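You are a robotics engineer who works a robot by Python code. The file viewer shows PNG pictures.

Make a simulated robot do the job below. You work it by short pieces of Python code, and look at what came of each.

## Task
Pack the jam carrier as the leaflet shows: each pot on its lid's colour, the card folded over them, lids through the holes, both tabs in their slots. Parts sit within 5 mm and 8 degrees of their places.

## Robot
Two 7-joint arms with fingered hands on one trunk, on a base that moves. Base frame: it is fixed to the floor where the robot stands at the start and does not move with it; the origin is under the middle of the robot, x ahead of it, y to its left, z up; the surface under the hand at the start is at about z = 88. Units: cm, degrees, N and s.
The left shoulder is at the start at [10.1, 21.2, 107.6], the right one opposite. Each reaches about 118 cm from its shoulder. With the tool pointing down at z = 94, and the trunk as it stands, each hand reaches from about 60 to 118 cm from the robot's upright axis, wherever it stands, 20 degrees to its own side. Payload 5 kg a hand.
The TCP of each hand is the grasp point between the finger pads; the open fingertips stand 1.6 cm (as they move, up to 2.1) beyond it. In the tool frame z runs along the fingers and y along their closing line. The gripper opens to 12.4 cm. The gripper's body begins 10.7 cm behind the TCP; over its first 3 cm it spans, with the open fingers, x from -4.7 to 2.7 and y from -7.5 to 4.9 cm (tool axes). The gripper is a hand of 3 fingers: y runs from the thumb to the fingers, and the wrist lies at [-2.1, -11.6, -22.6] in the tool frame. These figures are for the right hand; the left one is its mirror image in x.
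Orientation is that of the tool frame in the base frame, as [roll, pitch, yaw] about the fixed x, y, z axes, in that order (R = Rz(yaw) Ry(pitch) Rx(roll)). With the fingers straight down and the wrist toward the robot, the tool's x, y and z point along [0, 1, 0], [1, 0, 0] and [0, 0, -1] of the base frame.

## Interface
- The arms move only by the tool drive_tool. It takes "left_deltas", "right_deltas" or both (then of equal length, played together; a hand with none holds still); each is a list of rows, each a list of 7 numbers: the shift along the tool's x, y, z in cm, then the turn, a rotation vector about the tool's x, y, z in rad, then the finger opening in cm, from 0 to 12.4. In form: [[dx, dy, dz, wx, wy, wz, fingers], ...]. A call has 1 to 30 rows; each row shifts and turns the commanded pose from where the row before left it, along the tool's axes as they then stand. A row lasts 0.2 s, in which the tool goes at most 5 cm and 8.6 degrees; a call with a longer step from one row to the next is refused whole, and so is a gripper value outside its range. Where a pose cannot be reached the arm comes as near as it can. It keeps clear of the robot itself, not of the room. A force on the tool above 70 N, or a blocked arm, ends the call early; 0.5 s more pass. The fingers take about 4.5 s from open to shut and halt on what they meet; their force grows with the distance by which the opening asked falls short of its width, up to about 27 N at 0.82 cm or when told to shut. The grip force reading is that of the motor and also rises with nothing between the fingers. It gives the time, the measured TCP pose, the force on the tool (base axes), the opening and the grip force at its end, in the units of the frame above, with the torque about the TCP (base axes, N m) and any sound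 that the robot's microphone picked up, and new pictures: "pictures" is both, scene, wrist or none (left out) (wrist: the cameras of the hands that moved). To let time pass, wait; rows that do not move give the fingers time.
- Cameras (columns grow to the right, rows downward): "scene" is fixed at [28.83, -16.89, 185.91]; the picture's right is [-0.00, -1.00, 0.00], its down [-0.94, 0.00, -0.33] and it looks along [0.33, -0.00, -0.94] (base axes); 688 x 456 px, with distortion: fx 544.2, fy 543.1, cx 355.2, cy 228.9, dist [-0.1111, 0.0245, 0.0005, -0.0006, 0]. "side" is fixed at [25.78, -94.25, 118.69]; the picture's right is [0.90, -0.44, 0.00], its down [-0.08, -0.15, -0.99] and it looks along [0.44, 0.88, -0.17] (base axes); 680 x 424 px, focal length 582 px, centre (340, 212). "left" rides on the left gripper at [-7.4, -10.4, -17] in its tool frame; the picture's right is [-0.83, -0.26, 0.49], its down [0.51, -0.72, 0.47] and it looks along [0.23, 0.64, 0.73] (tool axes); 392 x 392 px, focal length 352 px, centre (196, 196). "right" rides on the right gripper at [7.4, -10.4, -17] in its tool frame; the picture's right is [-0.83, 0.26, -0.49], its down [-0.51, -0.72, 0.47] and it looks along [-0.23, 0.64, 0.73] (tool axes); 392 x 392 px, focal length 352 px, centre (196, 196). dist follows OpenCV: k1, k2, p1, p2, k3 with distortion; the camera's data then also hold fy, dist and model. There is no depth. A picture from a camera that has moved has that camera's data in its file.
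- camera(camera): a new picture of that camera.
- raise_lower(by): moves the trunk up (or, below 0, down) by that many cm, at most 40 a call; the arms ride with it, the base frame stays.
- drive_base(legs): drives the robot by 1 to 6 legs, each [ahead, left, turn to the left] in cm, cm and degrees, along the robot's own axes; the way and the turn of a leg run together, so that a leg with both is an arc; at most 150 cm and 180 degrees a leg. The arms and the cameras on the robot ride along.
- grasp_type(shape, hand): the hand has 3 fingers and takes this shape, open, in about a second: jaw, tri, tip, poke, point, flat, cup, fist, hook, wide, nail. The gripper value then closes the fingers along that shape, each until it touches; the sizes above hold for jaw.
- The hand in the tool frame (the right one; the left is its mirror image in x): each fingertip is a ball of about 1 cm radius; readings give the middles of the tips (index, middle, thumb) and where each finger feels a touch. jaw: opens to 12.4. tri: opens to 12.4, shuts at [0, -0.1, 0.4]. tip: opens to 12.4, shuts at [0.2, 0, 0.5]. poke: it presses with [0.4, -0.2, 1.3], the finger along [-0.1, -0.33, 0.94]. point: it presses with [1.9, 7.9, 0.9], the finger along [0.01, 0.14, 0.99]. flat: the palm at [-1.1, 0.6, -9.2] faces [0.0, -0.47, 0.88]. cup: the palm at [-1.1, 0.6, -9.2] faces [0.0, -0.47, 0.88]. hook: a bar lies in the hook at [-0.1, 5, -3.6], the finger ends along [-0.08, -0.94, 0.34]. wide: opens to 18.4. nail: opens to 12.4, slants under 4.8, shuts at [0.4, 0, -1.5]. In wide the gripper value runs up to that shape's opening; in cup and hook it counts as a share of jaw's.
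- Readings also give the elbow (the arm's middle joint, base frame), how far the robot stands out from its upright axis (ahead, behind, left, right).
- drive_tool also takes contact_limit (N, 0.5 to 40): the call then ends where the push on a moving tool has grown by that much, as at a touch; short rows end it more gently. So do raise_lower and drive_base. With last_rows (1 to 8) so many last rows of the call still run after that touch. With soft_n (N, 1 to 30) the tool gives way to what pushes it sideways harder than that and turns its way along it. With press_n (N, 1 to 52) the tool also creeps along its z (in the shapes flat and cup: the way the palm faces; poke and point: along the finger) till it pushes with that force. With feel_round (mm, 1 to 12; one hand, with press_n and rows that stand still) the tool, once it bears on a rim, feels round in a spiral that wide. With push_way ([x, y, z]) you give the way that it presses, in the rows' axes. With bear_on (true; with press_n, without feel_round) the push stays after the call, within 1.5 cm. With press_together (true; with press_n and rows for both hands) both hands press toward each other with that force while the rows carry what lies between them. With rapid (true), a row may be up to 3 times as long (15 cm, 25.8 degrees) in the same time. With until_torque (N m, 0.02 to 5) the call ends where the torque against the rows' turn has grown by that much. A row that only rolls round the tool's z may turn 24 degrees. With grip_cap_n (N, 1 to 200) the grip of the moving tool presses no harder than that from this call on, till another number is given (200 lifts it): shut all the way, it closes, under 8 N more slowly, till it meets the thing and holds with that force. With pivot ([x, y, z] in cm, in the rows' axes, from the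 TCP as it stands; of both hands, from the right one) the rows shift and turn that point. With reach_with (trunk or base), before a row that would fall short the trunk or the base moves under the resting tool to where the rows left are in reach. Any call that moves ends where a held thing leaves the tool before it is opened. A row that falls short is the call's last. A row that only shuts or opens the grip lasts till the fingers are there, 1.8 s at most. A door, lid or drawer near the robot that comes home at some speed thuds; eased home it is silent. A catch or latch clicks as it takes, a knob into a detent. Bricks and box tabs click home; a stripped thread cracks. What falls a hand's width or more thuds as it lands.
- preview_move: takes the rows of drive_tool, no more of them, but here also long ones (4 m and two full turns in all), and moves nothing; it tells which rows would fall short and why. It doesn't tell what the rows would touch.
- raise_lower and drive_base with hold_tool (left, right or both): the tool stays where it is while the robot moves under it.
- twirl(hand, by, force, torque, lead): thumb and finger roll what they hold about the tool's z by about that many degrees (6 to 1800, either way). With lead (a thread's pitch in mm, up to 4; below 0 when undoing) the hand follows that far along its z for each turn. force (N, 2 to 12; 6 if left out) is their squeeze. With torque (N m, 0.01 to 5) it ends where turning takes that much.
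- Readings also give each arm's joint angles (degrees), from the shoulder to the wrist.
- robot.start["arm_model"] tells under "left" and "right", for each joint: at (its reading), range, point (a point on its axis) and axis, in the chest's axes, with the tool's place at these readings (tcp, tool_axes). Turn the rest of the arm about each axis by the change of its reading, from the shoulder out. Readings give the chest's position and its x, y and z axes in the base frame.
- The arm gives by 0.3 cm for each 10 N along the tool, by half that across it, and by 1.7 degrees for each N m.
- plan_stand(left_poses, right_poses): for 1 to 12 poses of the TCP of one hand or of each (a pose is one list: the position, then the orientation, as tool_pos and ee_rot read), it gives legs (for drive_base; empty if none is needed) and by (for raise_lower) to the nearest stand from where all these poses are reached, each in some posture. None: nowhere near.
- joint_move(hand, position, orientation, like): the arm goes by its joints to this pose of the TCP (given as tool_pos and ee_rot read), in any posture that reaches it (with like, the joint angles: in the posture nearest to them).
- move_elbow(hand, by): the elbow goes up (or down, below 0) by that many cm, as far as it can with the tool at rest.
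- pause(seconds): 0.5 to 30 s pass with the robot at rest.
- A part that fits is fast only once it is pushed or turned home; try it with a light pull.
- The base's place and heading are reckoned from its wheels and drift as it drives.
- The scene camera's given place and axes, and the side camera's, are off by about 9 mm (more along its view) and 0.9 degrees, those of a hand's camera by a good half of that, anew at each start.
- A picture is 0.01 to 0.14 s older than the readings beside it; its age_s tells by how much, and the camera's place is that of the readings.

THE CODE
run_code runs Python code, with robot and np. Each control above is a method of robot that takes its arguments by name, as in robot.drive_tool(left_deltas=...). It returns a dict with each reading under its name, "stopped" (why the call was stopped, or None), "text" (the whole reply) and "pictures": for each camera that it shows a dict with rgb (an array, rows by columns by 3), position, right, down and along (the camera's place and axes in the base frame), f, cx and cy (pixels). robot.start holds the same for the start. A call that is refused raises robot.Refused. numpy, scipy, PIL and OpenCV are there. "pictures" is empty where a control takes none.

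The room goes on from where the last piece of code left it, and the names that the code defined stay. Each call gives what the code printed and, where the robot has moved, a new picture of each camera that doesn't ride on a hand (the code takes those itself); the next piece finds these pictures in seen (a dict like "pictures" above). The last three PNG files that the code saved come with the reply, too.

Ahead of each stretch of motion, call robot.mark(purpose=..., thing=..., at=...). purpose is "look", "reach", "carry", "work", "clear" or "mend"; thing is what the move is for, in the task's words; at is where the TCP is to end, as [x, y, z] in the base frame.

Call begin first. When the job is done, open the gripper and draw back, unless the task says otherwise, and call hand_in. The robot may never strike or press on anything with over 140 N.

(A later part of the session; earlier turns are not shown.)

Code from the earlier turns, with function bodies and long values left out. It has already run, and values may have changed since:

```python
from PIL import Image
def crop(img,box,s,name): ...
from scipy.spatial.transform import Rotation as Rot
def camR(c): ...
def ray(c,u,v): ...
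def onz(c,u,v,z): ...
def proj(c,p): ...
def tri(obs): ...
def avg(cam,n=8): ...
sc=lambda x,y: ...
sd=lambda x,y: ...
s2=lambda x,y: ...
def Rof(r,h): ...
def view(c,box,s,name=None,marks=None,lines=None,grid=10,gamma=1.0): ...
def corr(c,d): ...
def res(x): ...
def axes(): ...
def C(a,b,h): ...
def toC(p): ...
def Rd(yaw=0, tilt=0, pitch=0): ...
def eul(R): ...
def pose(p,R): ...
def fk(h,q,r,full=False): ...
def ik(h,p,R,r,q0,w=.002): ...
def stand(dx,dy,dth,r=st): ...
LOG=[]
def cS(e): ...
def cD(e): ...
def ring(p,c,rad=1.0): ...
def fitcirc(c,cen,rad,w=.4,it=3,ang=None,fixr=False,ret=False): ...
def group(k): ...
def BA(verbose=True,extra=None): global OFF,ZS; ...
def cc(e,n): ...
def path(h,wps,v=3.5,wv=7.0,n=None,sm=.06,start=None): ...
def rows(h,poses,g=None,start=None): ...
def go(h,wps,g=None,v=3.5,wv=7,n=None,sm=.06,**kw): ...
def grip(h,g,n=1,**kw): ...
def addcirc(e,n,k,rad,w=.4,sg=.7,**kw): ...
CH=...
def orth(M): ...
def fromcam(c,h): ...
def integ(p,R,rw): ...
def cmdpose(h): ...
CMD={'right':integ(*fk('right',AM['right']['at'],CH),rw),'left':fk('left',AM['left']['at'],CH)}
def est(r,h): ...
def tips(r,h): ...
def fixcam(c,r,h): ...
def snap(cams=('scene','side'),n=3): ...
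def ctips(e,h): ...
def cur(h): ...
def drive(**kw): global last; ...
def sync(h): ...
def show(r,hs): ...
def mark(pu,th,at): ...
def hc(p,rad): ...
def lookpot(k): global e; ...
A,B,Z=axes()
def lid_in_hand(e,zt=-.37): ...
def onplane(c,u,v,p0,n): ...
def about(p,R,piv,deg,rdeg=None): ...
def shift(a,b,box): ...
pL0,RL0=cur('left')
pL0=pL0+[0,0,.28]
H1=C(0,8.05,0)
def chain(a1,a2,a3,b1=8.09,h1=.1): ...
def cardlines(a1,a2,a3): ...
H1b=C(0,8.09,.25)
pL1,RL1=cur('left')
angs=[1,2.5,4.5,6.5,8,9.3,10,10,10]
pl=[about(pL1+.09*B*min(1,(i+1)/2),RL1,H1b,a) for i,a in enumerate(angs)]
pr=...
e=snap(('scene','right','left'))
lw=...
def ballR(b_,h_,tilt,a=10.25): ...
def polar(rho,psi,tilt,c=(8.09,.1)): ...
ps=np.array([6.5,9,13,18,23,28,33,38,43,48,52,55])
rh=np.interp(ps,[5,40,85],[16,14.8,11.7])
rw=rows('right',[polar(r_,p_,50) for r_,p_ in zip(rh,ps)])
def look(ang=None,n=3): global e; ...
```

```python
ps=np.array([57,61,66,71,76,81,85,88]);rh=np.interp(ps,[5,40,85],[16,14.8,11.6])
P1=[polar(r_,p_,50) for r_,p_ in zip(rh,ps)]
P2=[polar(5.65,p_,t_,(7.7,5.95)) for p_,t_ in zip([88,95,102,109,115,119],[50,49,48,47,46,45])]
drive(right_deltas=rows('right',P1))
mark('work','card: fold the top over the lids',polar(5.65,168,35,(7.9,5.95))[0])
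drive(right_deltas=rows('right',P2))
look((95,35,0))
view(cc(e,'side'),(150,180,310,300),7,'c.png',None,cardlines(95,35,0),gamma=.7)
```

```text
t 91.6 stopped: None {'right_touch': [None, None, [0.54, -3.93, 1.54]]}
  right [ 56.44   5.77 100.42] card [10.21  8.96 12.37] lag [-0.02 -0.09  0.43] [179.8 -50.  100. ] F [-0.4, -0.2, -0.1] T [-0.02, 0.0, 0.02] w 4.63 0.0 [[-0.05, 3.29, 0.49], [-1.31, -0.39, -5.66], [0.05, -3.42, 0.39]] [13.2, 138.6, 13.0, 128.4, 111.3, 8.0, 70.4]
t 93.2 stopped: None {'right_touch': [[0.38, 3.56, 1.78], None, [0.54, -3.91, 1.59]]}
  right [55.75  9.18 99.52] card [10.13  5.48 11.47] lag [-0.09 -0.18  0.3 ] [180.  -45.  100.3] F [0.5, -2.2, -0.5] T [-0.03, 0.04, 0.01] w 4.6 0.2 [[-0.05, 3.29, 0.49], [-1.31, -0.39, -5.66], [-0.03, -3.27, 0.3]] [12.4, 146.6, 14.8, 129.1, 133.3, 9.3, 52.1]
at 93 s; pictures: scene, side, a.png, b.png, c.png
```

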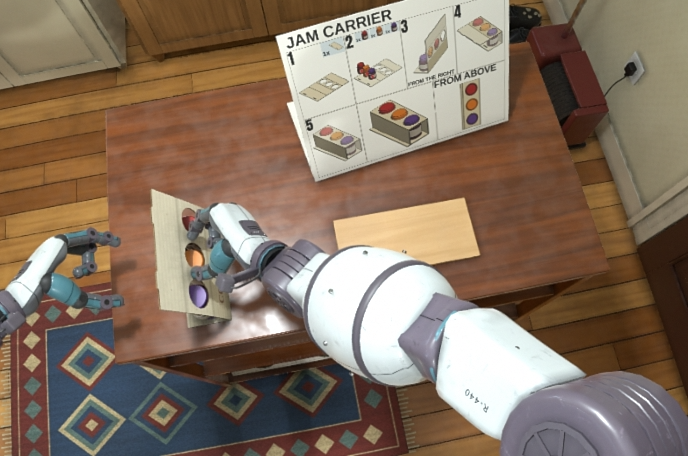

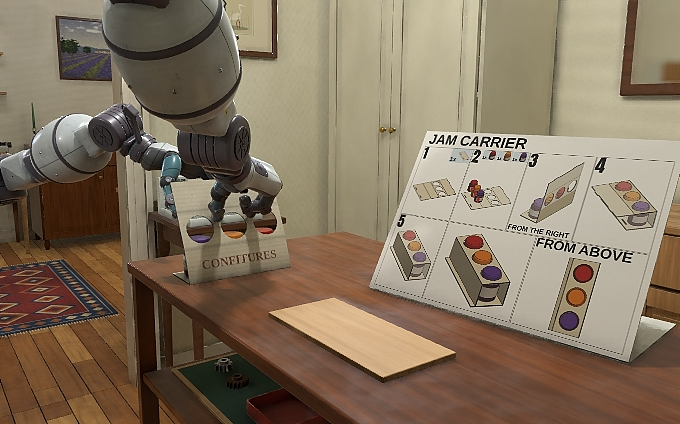

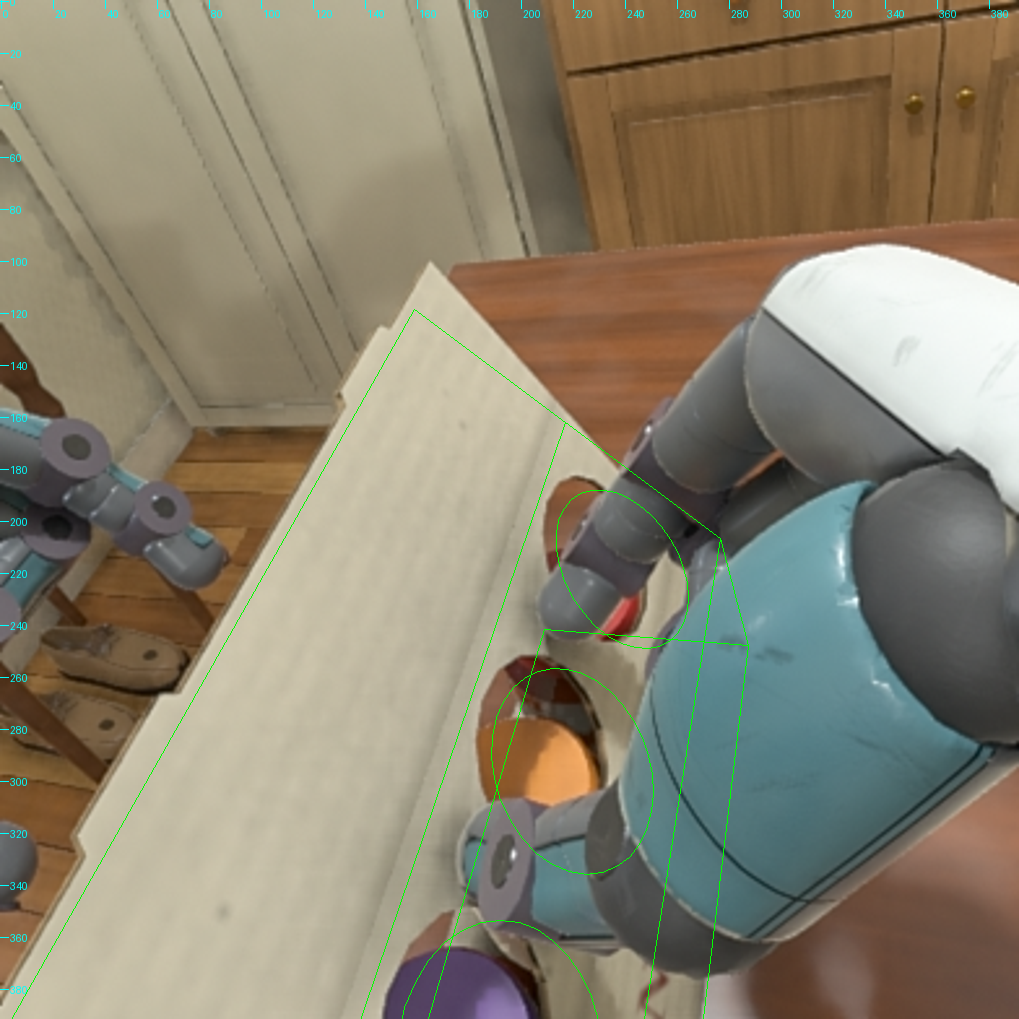

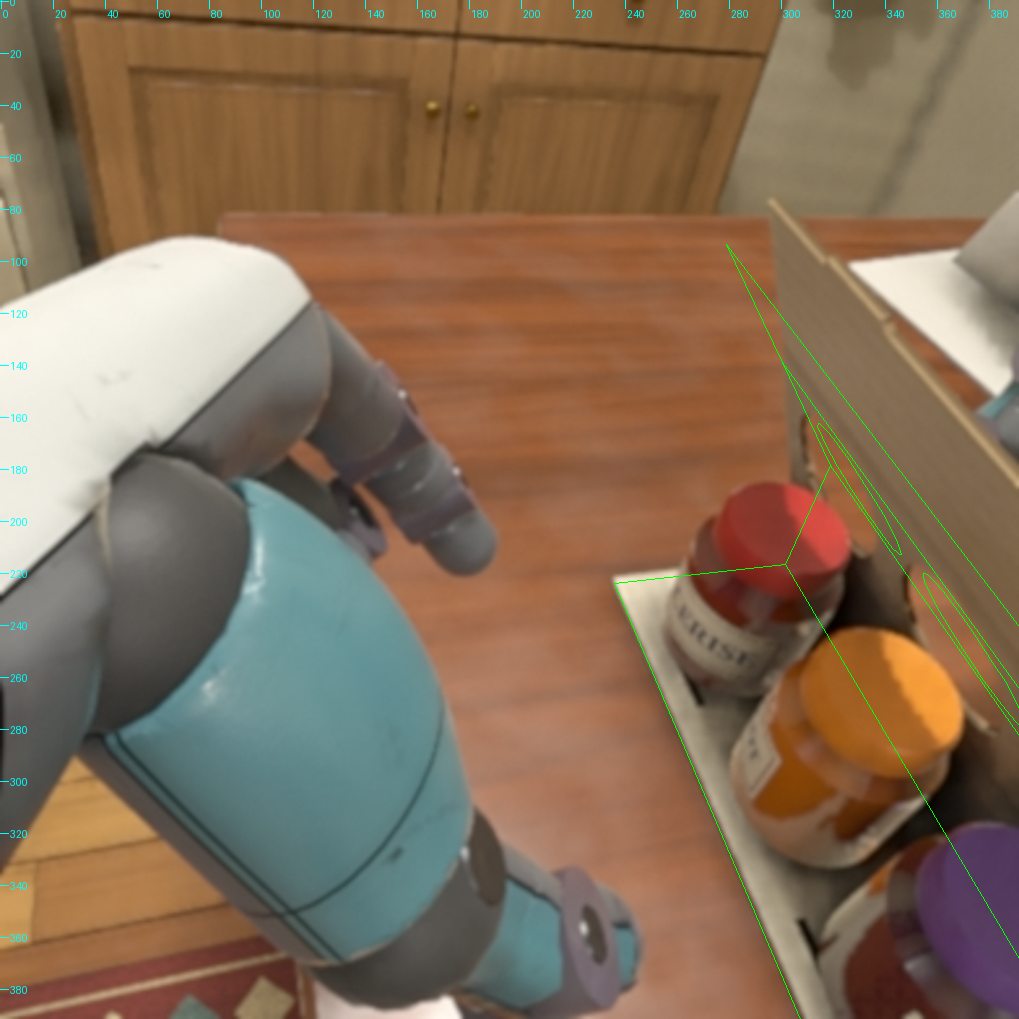

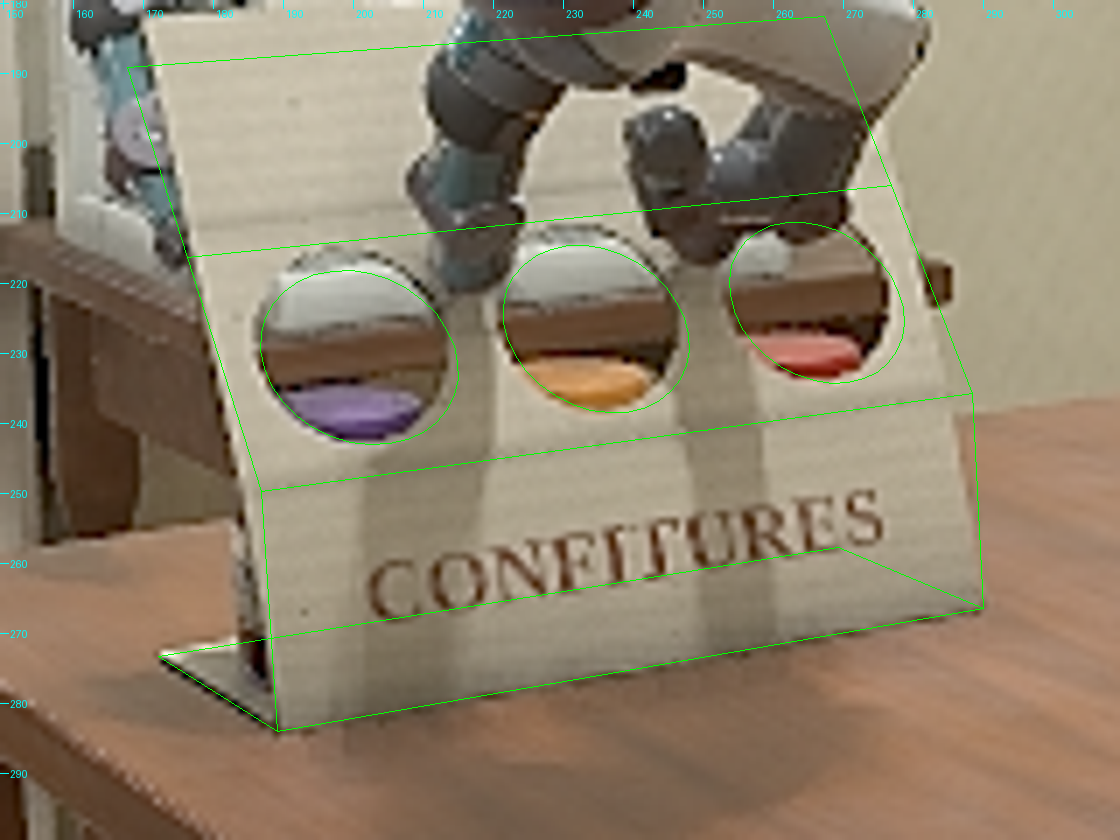

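```python
ep=LOG[-2]
def rayb(c,u,v,a): return toC(onplane(c,u,v,C(a,0,0),A))
cl=cc(e,'left');cr=cc(e,'right');cs=cc(e,'scene');cd=cc(e,'side')
for x,guess in((ep,[(815,528),(915,686)]),(e,[(783,531),(882,690)])):
    c=cc(x,'left')
    for u,v in guess:
        f=fitcirc(c,onz(c,u/2.6,v/2.6,95.2),2.14,.25);print(x['r']['clock'],f[1:],toC(f[0]))
    print('corner',toC(onz(c,611/2.6-.5,576/2.6-.5,88.25)))
print('far top corner',toC(tri([(cl,770/2.6-.5,200/2.6-.5),(cr,431/2.6-.5,262/2.6-.5)])[0]),rayb(cr,431/2.6-.5,262/2.6-.5,20.4),rayb(cr,612/2.6-.5,467/2.6-.5,20.4))
view(cs,(140,180,250,335),7,'a.png',None,cardlines(105,15,0),gamma=.9)
view(cd,(150,170,310,300),7,'b.png',None,cardlines(105,15,0),gamma=.7)
view(cl,(220,70,392,392),3.4,'c.png',None,cardlines(105,15,0),gamma=.7)
```

```text
89.4 (np.float64(2.1248567137952823), 50) [16.69  4.64  7.15]
89.4 (np.float64(2.123117914920078), 66) [10.21  4.6   7.15]
corner [20.72  0.    0.2 ]
93.2 (np.float64(2.1199640539248343), 61) [16.72  3.34  7.15]
93.2 (np.float64(2.235609040374404), 49) [10.22  3.28  7.15]
corner [20.74 -0.04  0.2 ]
far top corner [20.54  0.47 17.03] [20.4   0.56 17.18] [20.4   4.4   9.33]
at 93 s; pictures: a.png, b.png, c.png
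```

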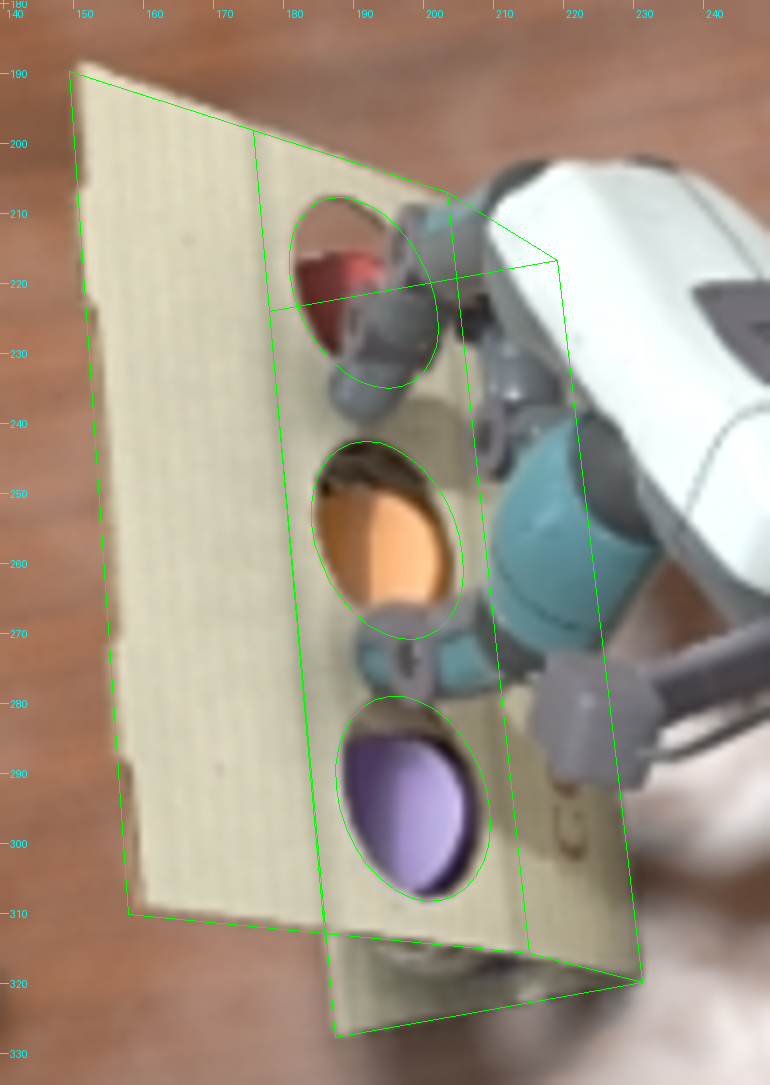

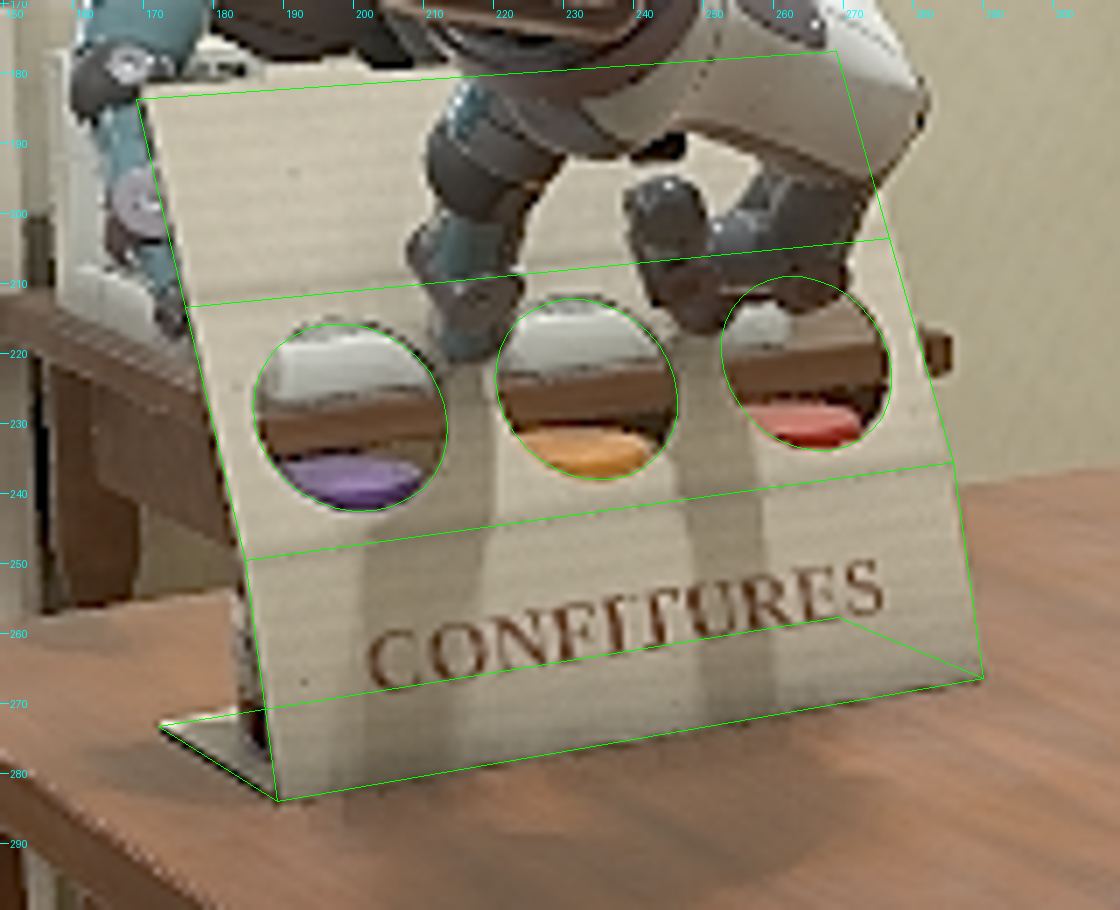

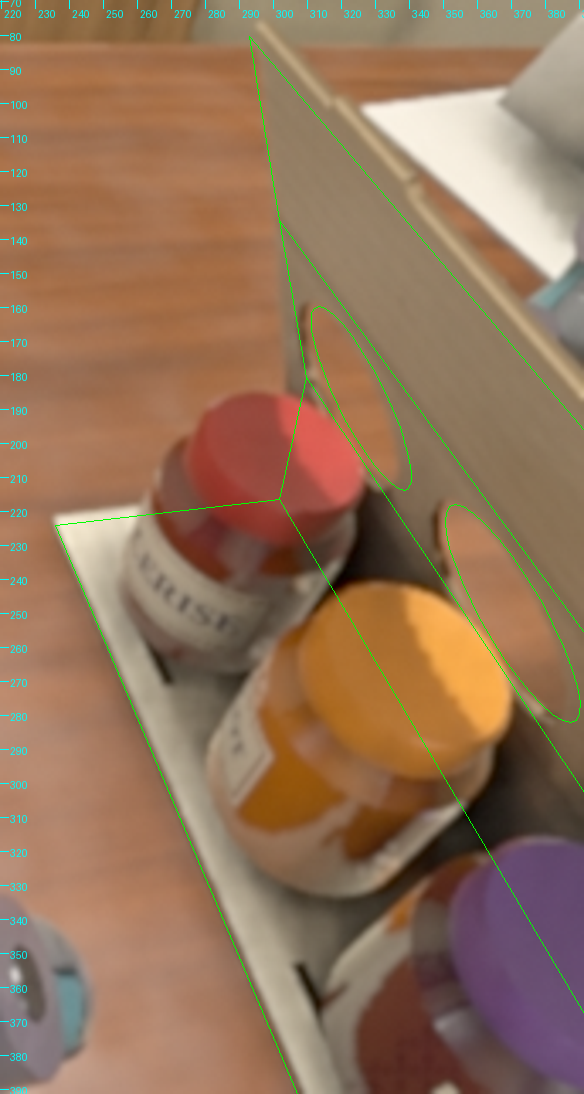

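```python
r=robot.pause(seconds=5);last=r;show(r,['right'])
print(r['text'][-700:])
```

```text
t 98.3 stopped: None {'left_mean force': [0.06, -0.01, 0.02], 'right_mean force': [0.49, -1.46, 0.85], 'right_touch': [None, None, [0.52, -3.88, 1.68]]}
  right [55.74  9.22 99.6 ] card [10.13  5.44 11.55] lag [-0.1  -0.15  0.37] [-180.   -45.2  100.3] F [0.7, -1.7, 0.4] T [0.0, 0.05, 0.06] w 4.46 0.0 [[0.09, 3.33, 0.44], [-1.31, -0.39, -5.66], [0.01, -3.43, 0.36]] [12.4, 146.5, 14.9, 129.1, 133.2, 9.3, 52.2]
ool_pos: [55.86, 9.17, 99.3]
right_ee_rot: [-179.8, -45.2, 100.1]
right_force: [0.7, -1.7, 0.4]
right_mean force: [0.49, -1.46, 0.85]
right_torque: [0.0, 0.05, 0.06]
right_width: 4.46
right_grasp_force: 0.0
right_shape: tip
right_fingertips: [[0.09, 3.33, 0.44], [-1.31, -0.39, -5.66], [0.01, -3.43, 0.36]]
right_touch: [-, -, [0.52, -3.88, 1.68]]
right_joint angles: [12.4, 146.5, 14.9, 129.1, 133.2, 9.3, 52.2]
right_elbow: [26.27, -35.97, 142.7]
trunk travel left (down, up): [-26.1, 30.2]
robot x, y, heading: [-11.55, 5.38, 9.9]
stands out: [74.1, 29.9, 69.3, 55.8]
chest position: [-3.32, 6.63, 108.45]
chest axes: [[0.7884, 0.1382, -0.5995], [-0.1725, 0.985, 0.0002], [0.5905, 0.1033, 0.8004]]
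at 98 s; pictures: scene, side
```

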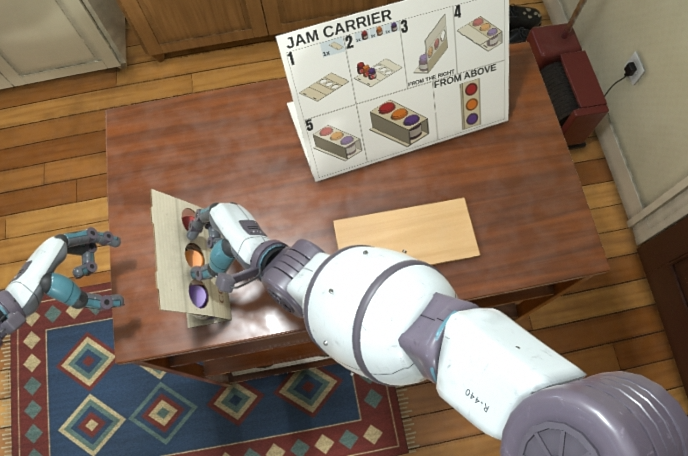

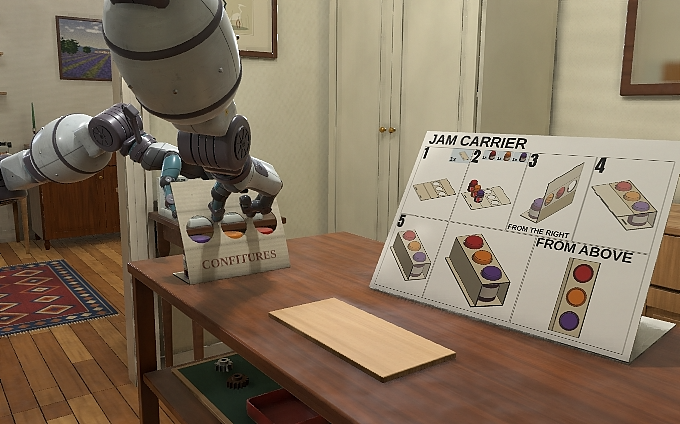

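```python
def chest(r):
    d=26.4+r['trunk travel left (down, up)'][0];Rc=np.array(CH['chest axes']).T@Rot.from_euler('y',.42*d,degrees=True).as_matrix()
    return {'chest position':CH['chest position']-[0,0,d*.9],'chest axes':Rc.T}
def est(r,h):
    p1,R1=fk(h,r[h+'_joint angles'],chest(r));p2,R2=np.array(r[h+'_tool_pos']),Rof(r,h)
    if np.linalg.norm(p1-p2)>.55: print('fk/reading differ',p1-p2);return p2,R2
    return .65*p1+.35*p2,orth(.6*R1+.4*R2)
for x in LOG[::3]+[LOG[-1]]: print(x['r']['trunk travel left (down, up)'],x['r']['chest position'],x['r']['chest axes'][0])
mark('mend','card: ease the wall back off the pots',polar(11.6,80,50)[0])
rw=rows('right',[ballR(b_,h_,t_) for b_,h_,t_ in[(5.3,11.05,45),(5.9,11.3,45),(6.7,11.5,45),(7.6,11.65,45),(8.5,11.7,45),(9.2,11.65,45),(9.6,11.6,45)]])
drive(right_deltas=rw)
look((88,0,0))
view(cc(e,'scene'),(150,170,270,335),6,'c.png',None,cardlines(88,0,0),gamma=.9)
```

```text
[-26.4, 29.9] [-3.32, 6.66, 108.74] [0.7906, 0.138, -0.5966]
[-26.4, 29.9] [-3.33, 6.52, 108.7] [0.7898, 0.1384, -0.5976]
[-26.4, 29.9] [-3.34, 6.54, 108.75] [0.79, 0.1383, -0.5973]
[-26.4, 29.9] [-3.33, 6.55, 108.69] [0.7897, 0.1382, -0.5978]
[-26.4, 30.0] [-3.27, 6.55, 108.83] [0.7903, 0.1384, -0.5969]
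[-26.4, 30.0] [-3.31, 6.56, 108.8] [0.7893, 0.1382, -0.5982]
[-26.3, 30.0] [-3.26, 6.61, 108.52] [0.789, 0.1382, -0.5986]
[-26.2, 30.1] [-3.27, 6.62, 108.52] [0.7891, 0.1381, -0.5986]
[-26.1, 30.2] [-3.33, 6.63, 108.44] [0.7884, 0.1382, -0.5995]
[-26.1, 30.2] [-3.33, 6.63, 108.44] [0.7884, 0.1382, -0.5995]
t 100.2 stopped: None {}
  right [56.59  4.75 99.98] card [10.18  9.99 11.93] lag [-0.06 -0.05  0.05] [-180.   -45.2  100.2] F [-0.5, -0.6, -0.2] T [-0.01, 0.02, 0.04] w 4.4 0.1 [[0.13, 3.24, 0.53], [-1.31, -0.39, -5.66], [0.01, -3.43, 0.36]] [14.2, 137.3, 14.3, 128.0, 128.5, 1.9, 50.6]
at 100 s; pictures: scene, side, a.png, b.png, c.png
```

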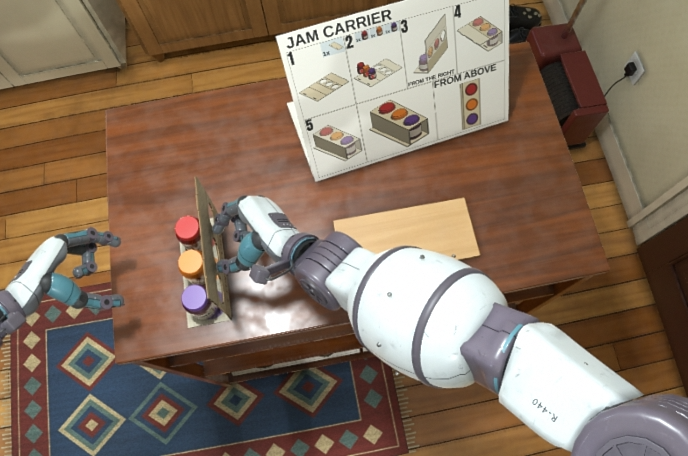

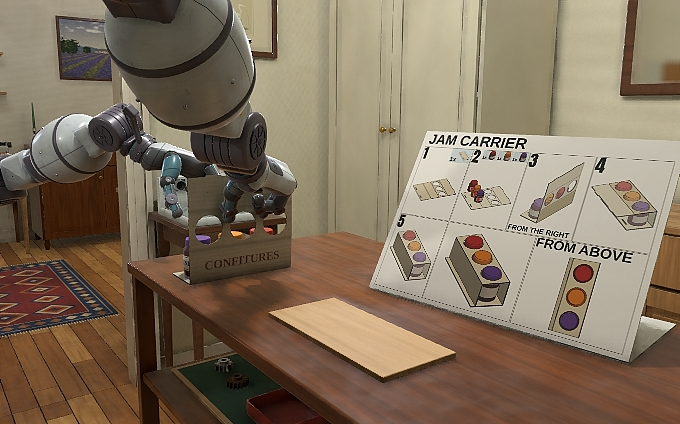

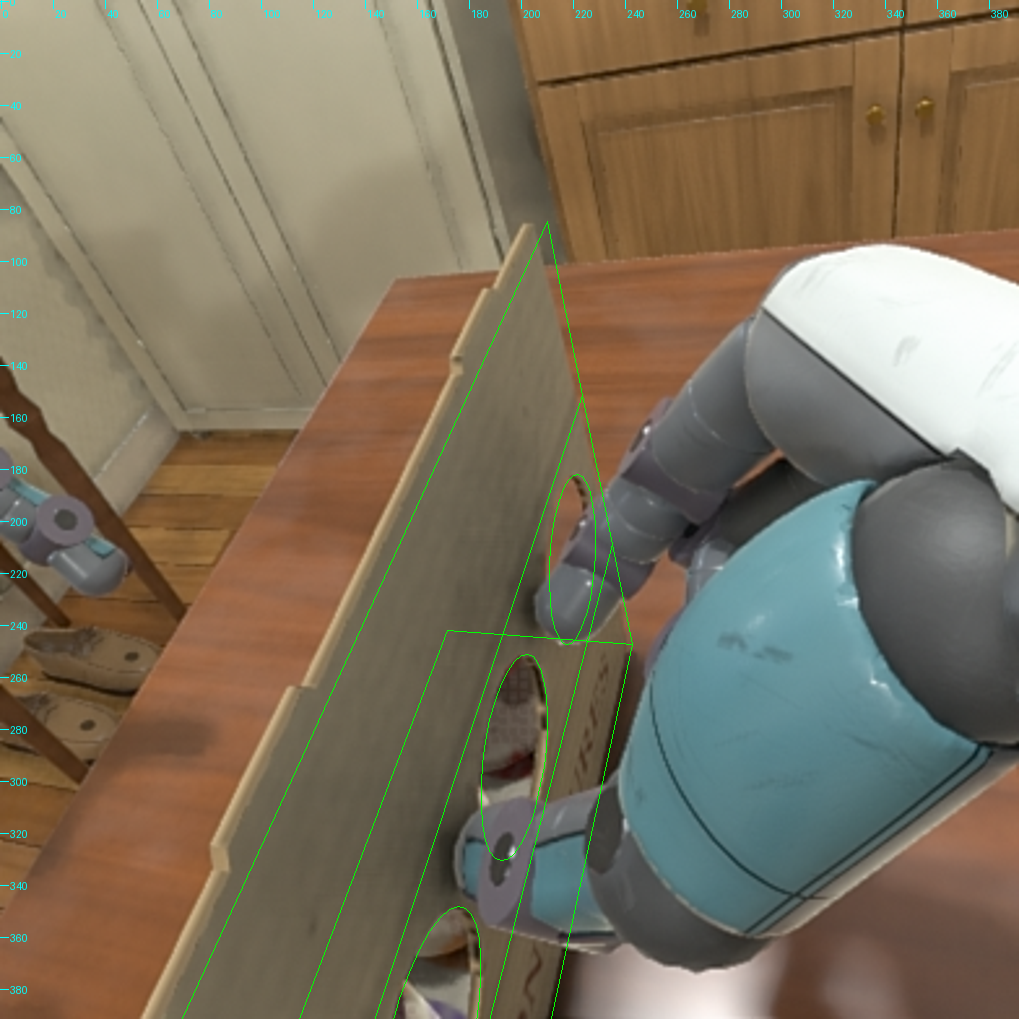

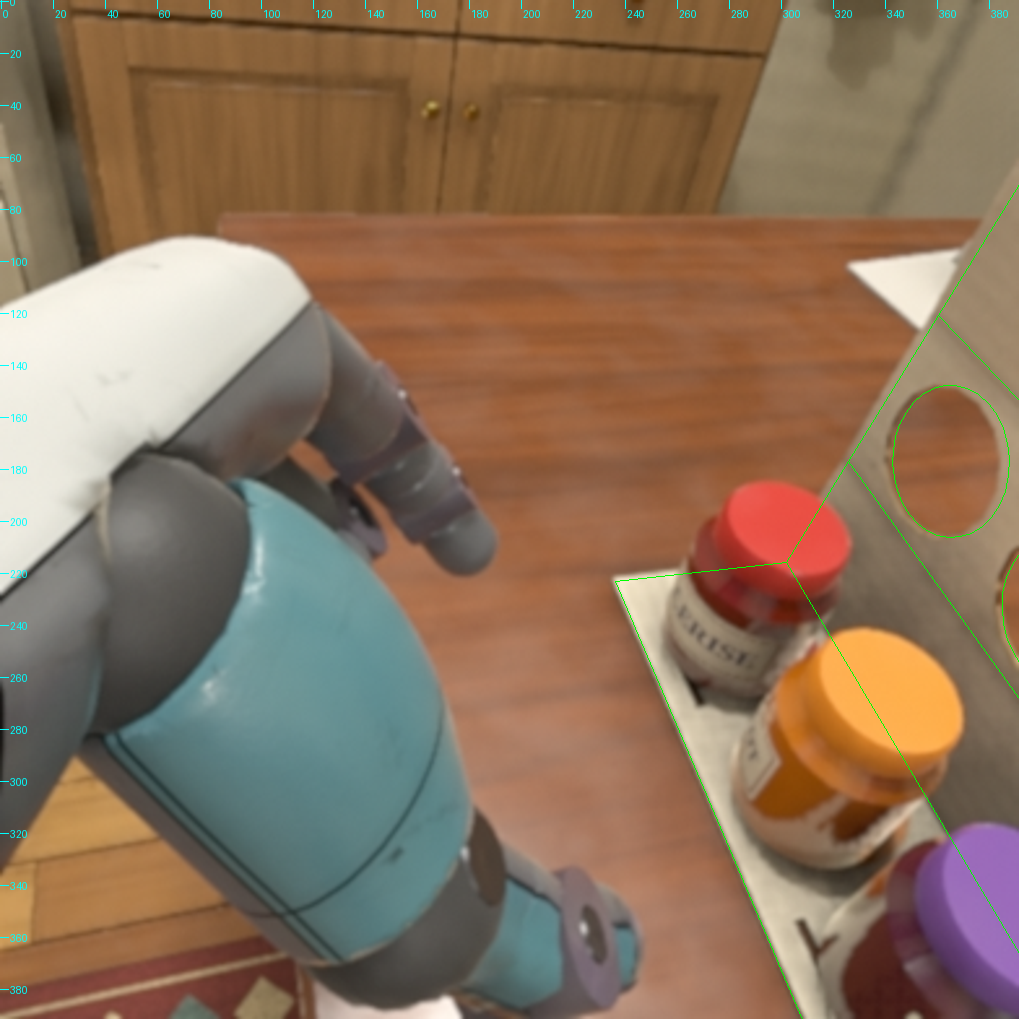

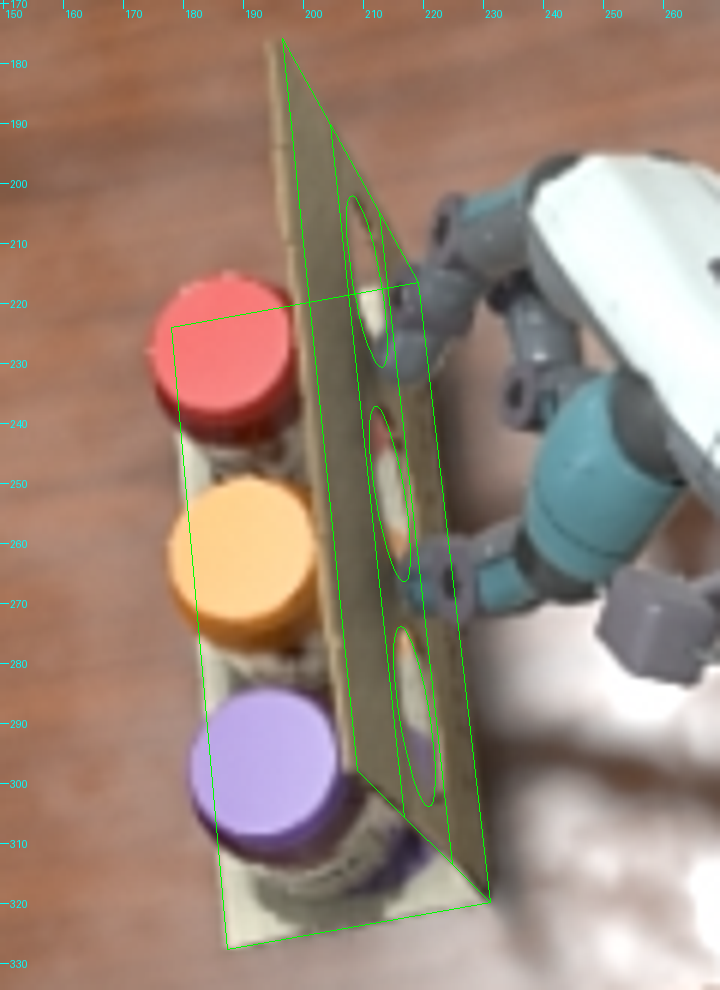

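```python
def lids(e,b_=4.7,n='scene',ang=None):
    out=[]
    for a_ in(3.65,10.15,16.7):
        f=fitcirc(cc(e,n),C(a_,b_,7.15),2.14,.3,fixr=True,ang=ang);out.append(toC(f[0]));print(n,toC(f[0]),f[2])
    return out
LD=lids(e,3.3)
x=[x for x in LOG if abs(x['r']['clock']-89.4)<.1][0]
im=np.hstack([view(cc(x,'scene'),(205,165,285,335),6,None,None,cardlines(*a)) for a in((59.5,0,0),(55,9,0))]+[view(cc(x,'scene'),(205,165,285,335),6)]);Image.fromarray(im).save('a.png')
im=np.hstack([view(cc(x,'side'),(165,190,235,295),8),view(cc(x,'side'),(265,180,335,285),8)]);Image.fromarray(im).save('b.png')
```

```text
scene [3.7  3.47 7.15] 58
scene [10.16  3.43  7.15] 62
scene [16.67  3.37  7.15] 44
at 100 s; pictures: a.png, b.png
```

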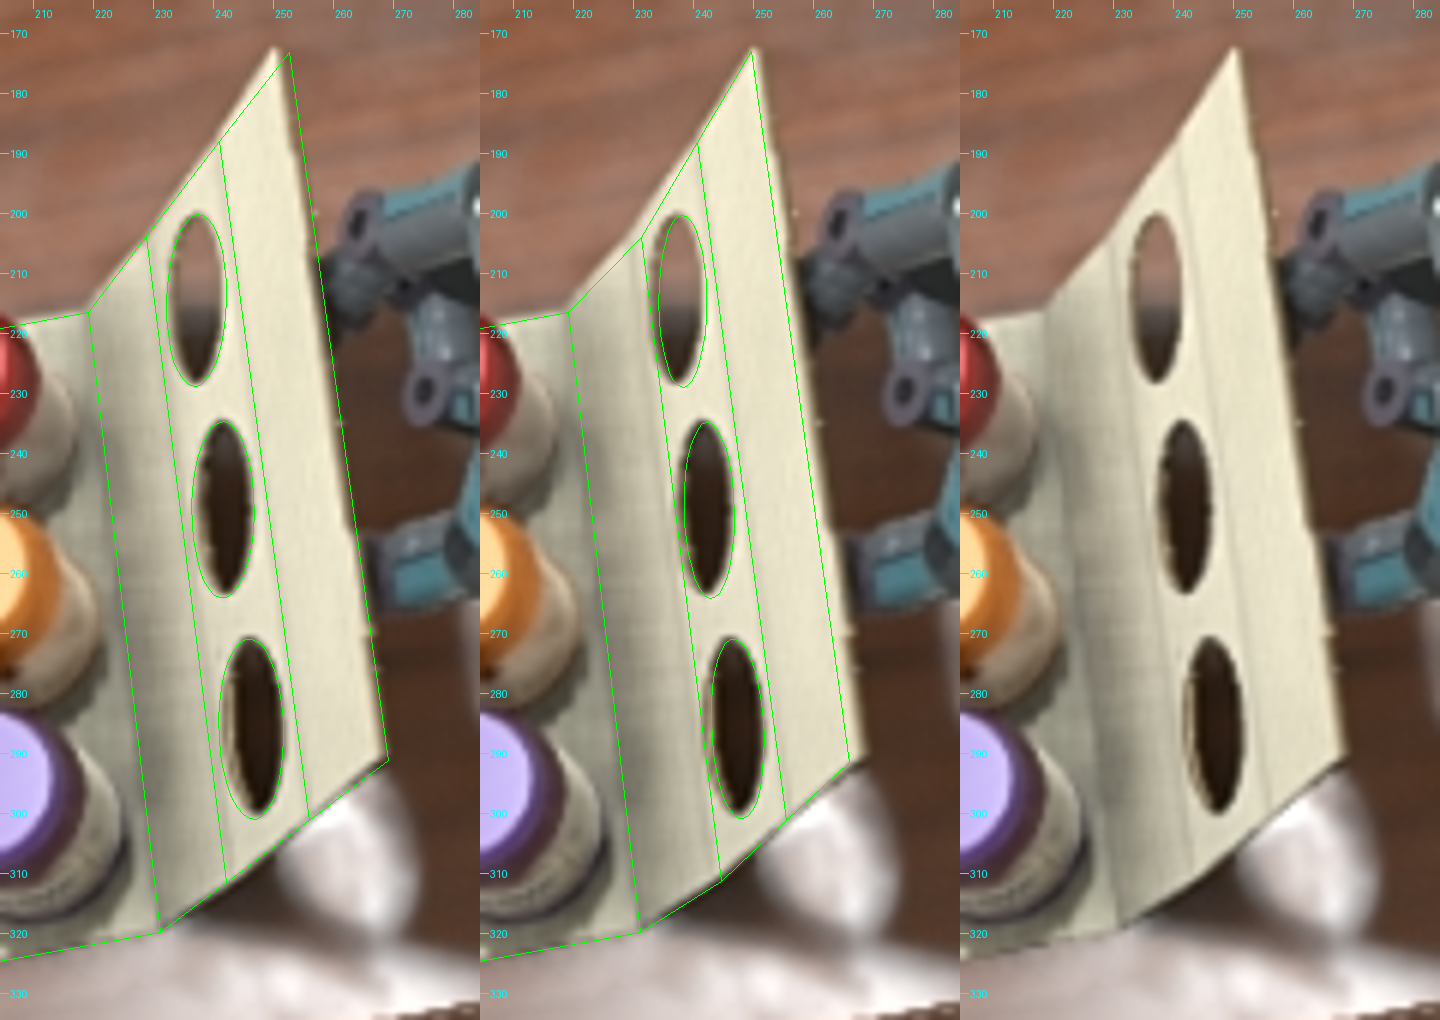

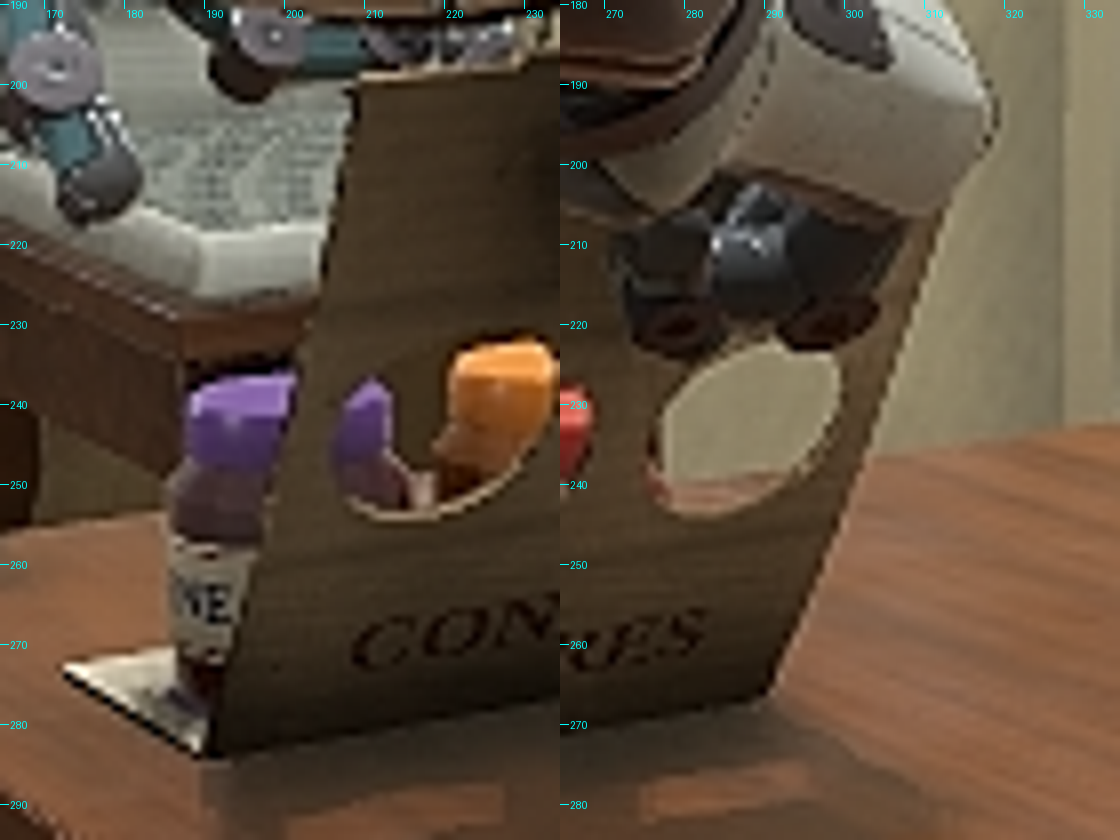

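```python
def ballL(b_,h_,tilt,a=10.2):
    R=Rd(0,tilt);return C(a,b_,h_)-R@[-.05,0,.45],R
mark('mend','red and purple pots',ballL(1.05,2.6,-20)[0])
lw=rows('left',path('left',[ballL(-2.5,3,-20,10.3),ballL(-.7,2.6,-20,10.3)],v=2,wv=5),10.6)
print(robot.preview_move(left_deltas=lw)['text'])
drive(left_deltas=lw)
e=snap(('scene','side','left'));T=ctips(e,'left');print([toC(t) for t in T])
c=cc(e,'left');view(c,(60,60,392,392),3,'a.png',T,[hc(C(*q),2.14) for q in LD]+[hc(C(q[0],q[1],.5),2.62) for q in LD],grid=20)
view(cc(e,'scene'),(130,190,250,335),6,'b.png',T)
```

```text
every row is in reach
left fingertips at the last pose, as now bent (base frame): [[60.0, 16.2, 90.5], [53.9, 18.4, 95.8], [49.7, 14.4, 90.7]]
  resync left [ 0.07 -0.04 -0.08]
t 102.1 stopped: None {'right_touch': [[0.54, 3.55, 1.64], None, None]}
  left [54.84 15.59 91.07] card [10.35 -0.99  3.02] lag [-0.03  0.13  0.09] [179.9  20.  100.1] F [-0.1, -0.7, -1.2] T [0.01, 0.02, -0.02] w 10.53 0.0 [[0.03, 6.3, 0.51], [1.19, -0.45, -5.57], [-0.01, -6.4, 0.3]] [113.2, 41.5, -68.7, 127.1, 54.1, -83.1, 87.7]
[array([16.66, -0.83,  2.54]), array([ 9.9 , -3.99,  7.86]), array([ 3.96, -0.85,  2.75])]
at 102 s; pictures: scene, side, a.png, b.png
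```

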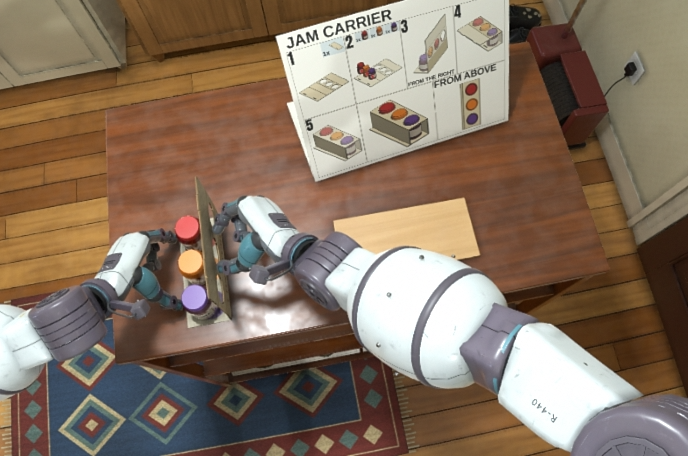

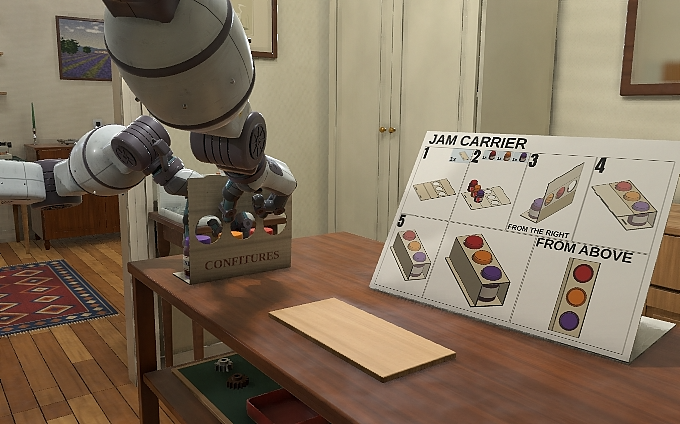

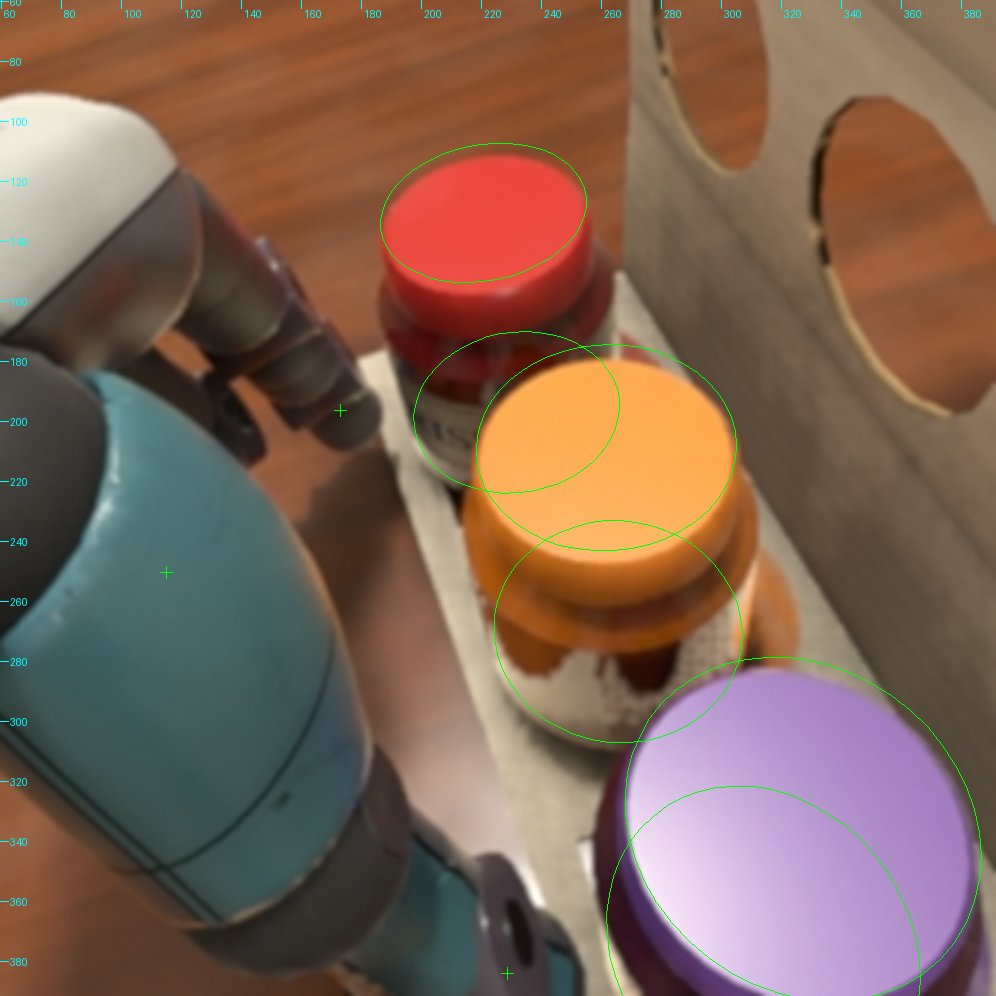

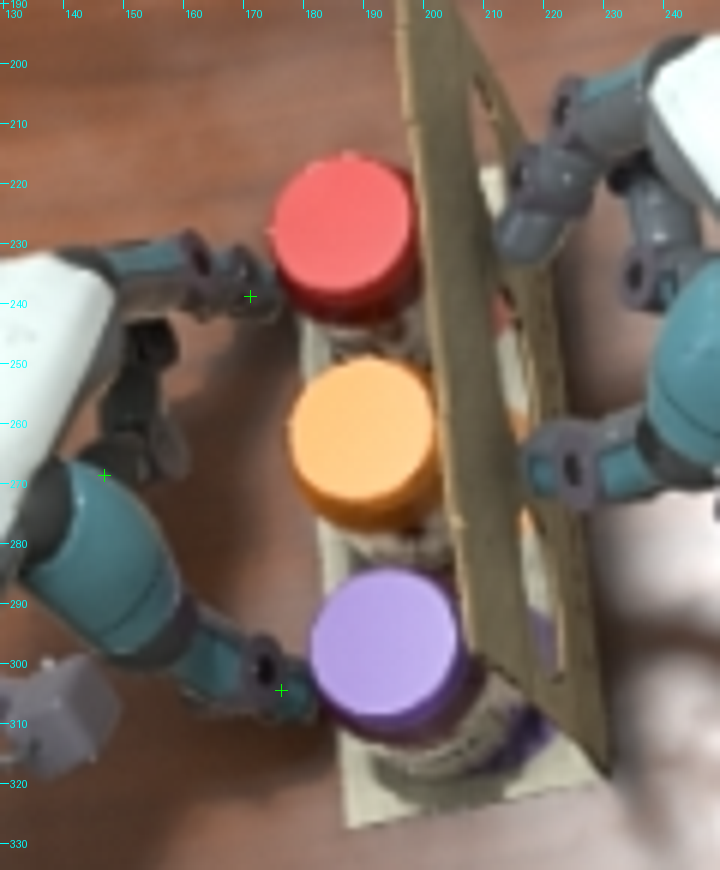

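```python
go('left',[ballL(-.3,2.5,-20,10.13),ballL(1.0,2.5,-20,10.13)],v=.35)
e=snap(('scene','side','left'));T=ctips(e,'left');print([toC(t) for t in T])
def lids(e,bs,n='scene',ang=None):
    out=[]
    for a_,b_ in zip((3.65,10.15,16.7),bs):
        try: f=fitcirc(cc(e,n),C(a_,b_,7.15),2.14,.3,fixr=True,ang=ang);out.append(toC(f[0]));print(n,toC(f[0]),f[2])
        except Exception as ex: print('no fit',a_)
    return out
LD=lids(e,(4.5,3.4,4.4),ang=(-20,190))
c=cc(e,'left');view(c,(60,60,392,392),3,'a.png',T,[hc(C(*q),2.14) for q in LD],grid=20)
view(cc(e,'scene'),(130,190,250,335),6,'b.png',T,[hc(C(*q),2.14) for q in LD]+cardlines(89,0,0)[:3])
```

```text
t 104.1 stopped: None {'left_touch': [[-0.91, 6.28, 0.75], None, [-0.88, -6.27, 0.73]]}
  left [54.91 13.8  91.  ] card [10.11  0.79  2.95] lag [-0.02  0.01  0.04] [180.  20. 100.] F [0.2, 0.7, 0.6] T [0.01, 0.0, -0.01] w 10.71 0.1 [[0.03, 6.3, 0.51], [1.19, -0.45, -5.57], [0.01, -6.38, 0.45]] [113.9, 39.4, -69.8, 126.8, 53.4, -83.8, 89.3]
[array([16.42,  0.89,  2.45]), array([ 9.66, -2.28,  7.76]), array([3.74, 0.89, 2.51])]
scene [3.65 4.71 7.15] 42
scene [10.17  3.42  7.15] 50
scene [16.7   4.57  7.15] 39
at 104 s; pictures: scene, side, a.png, b.png
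```

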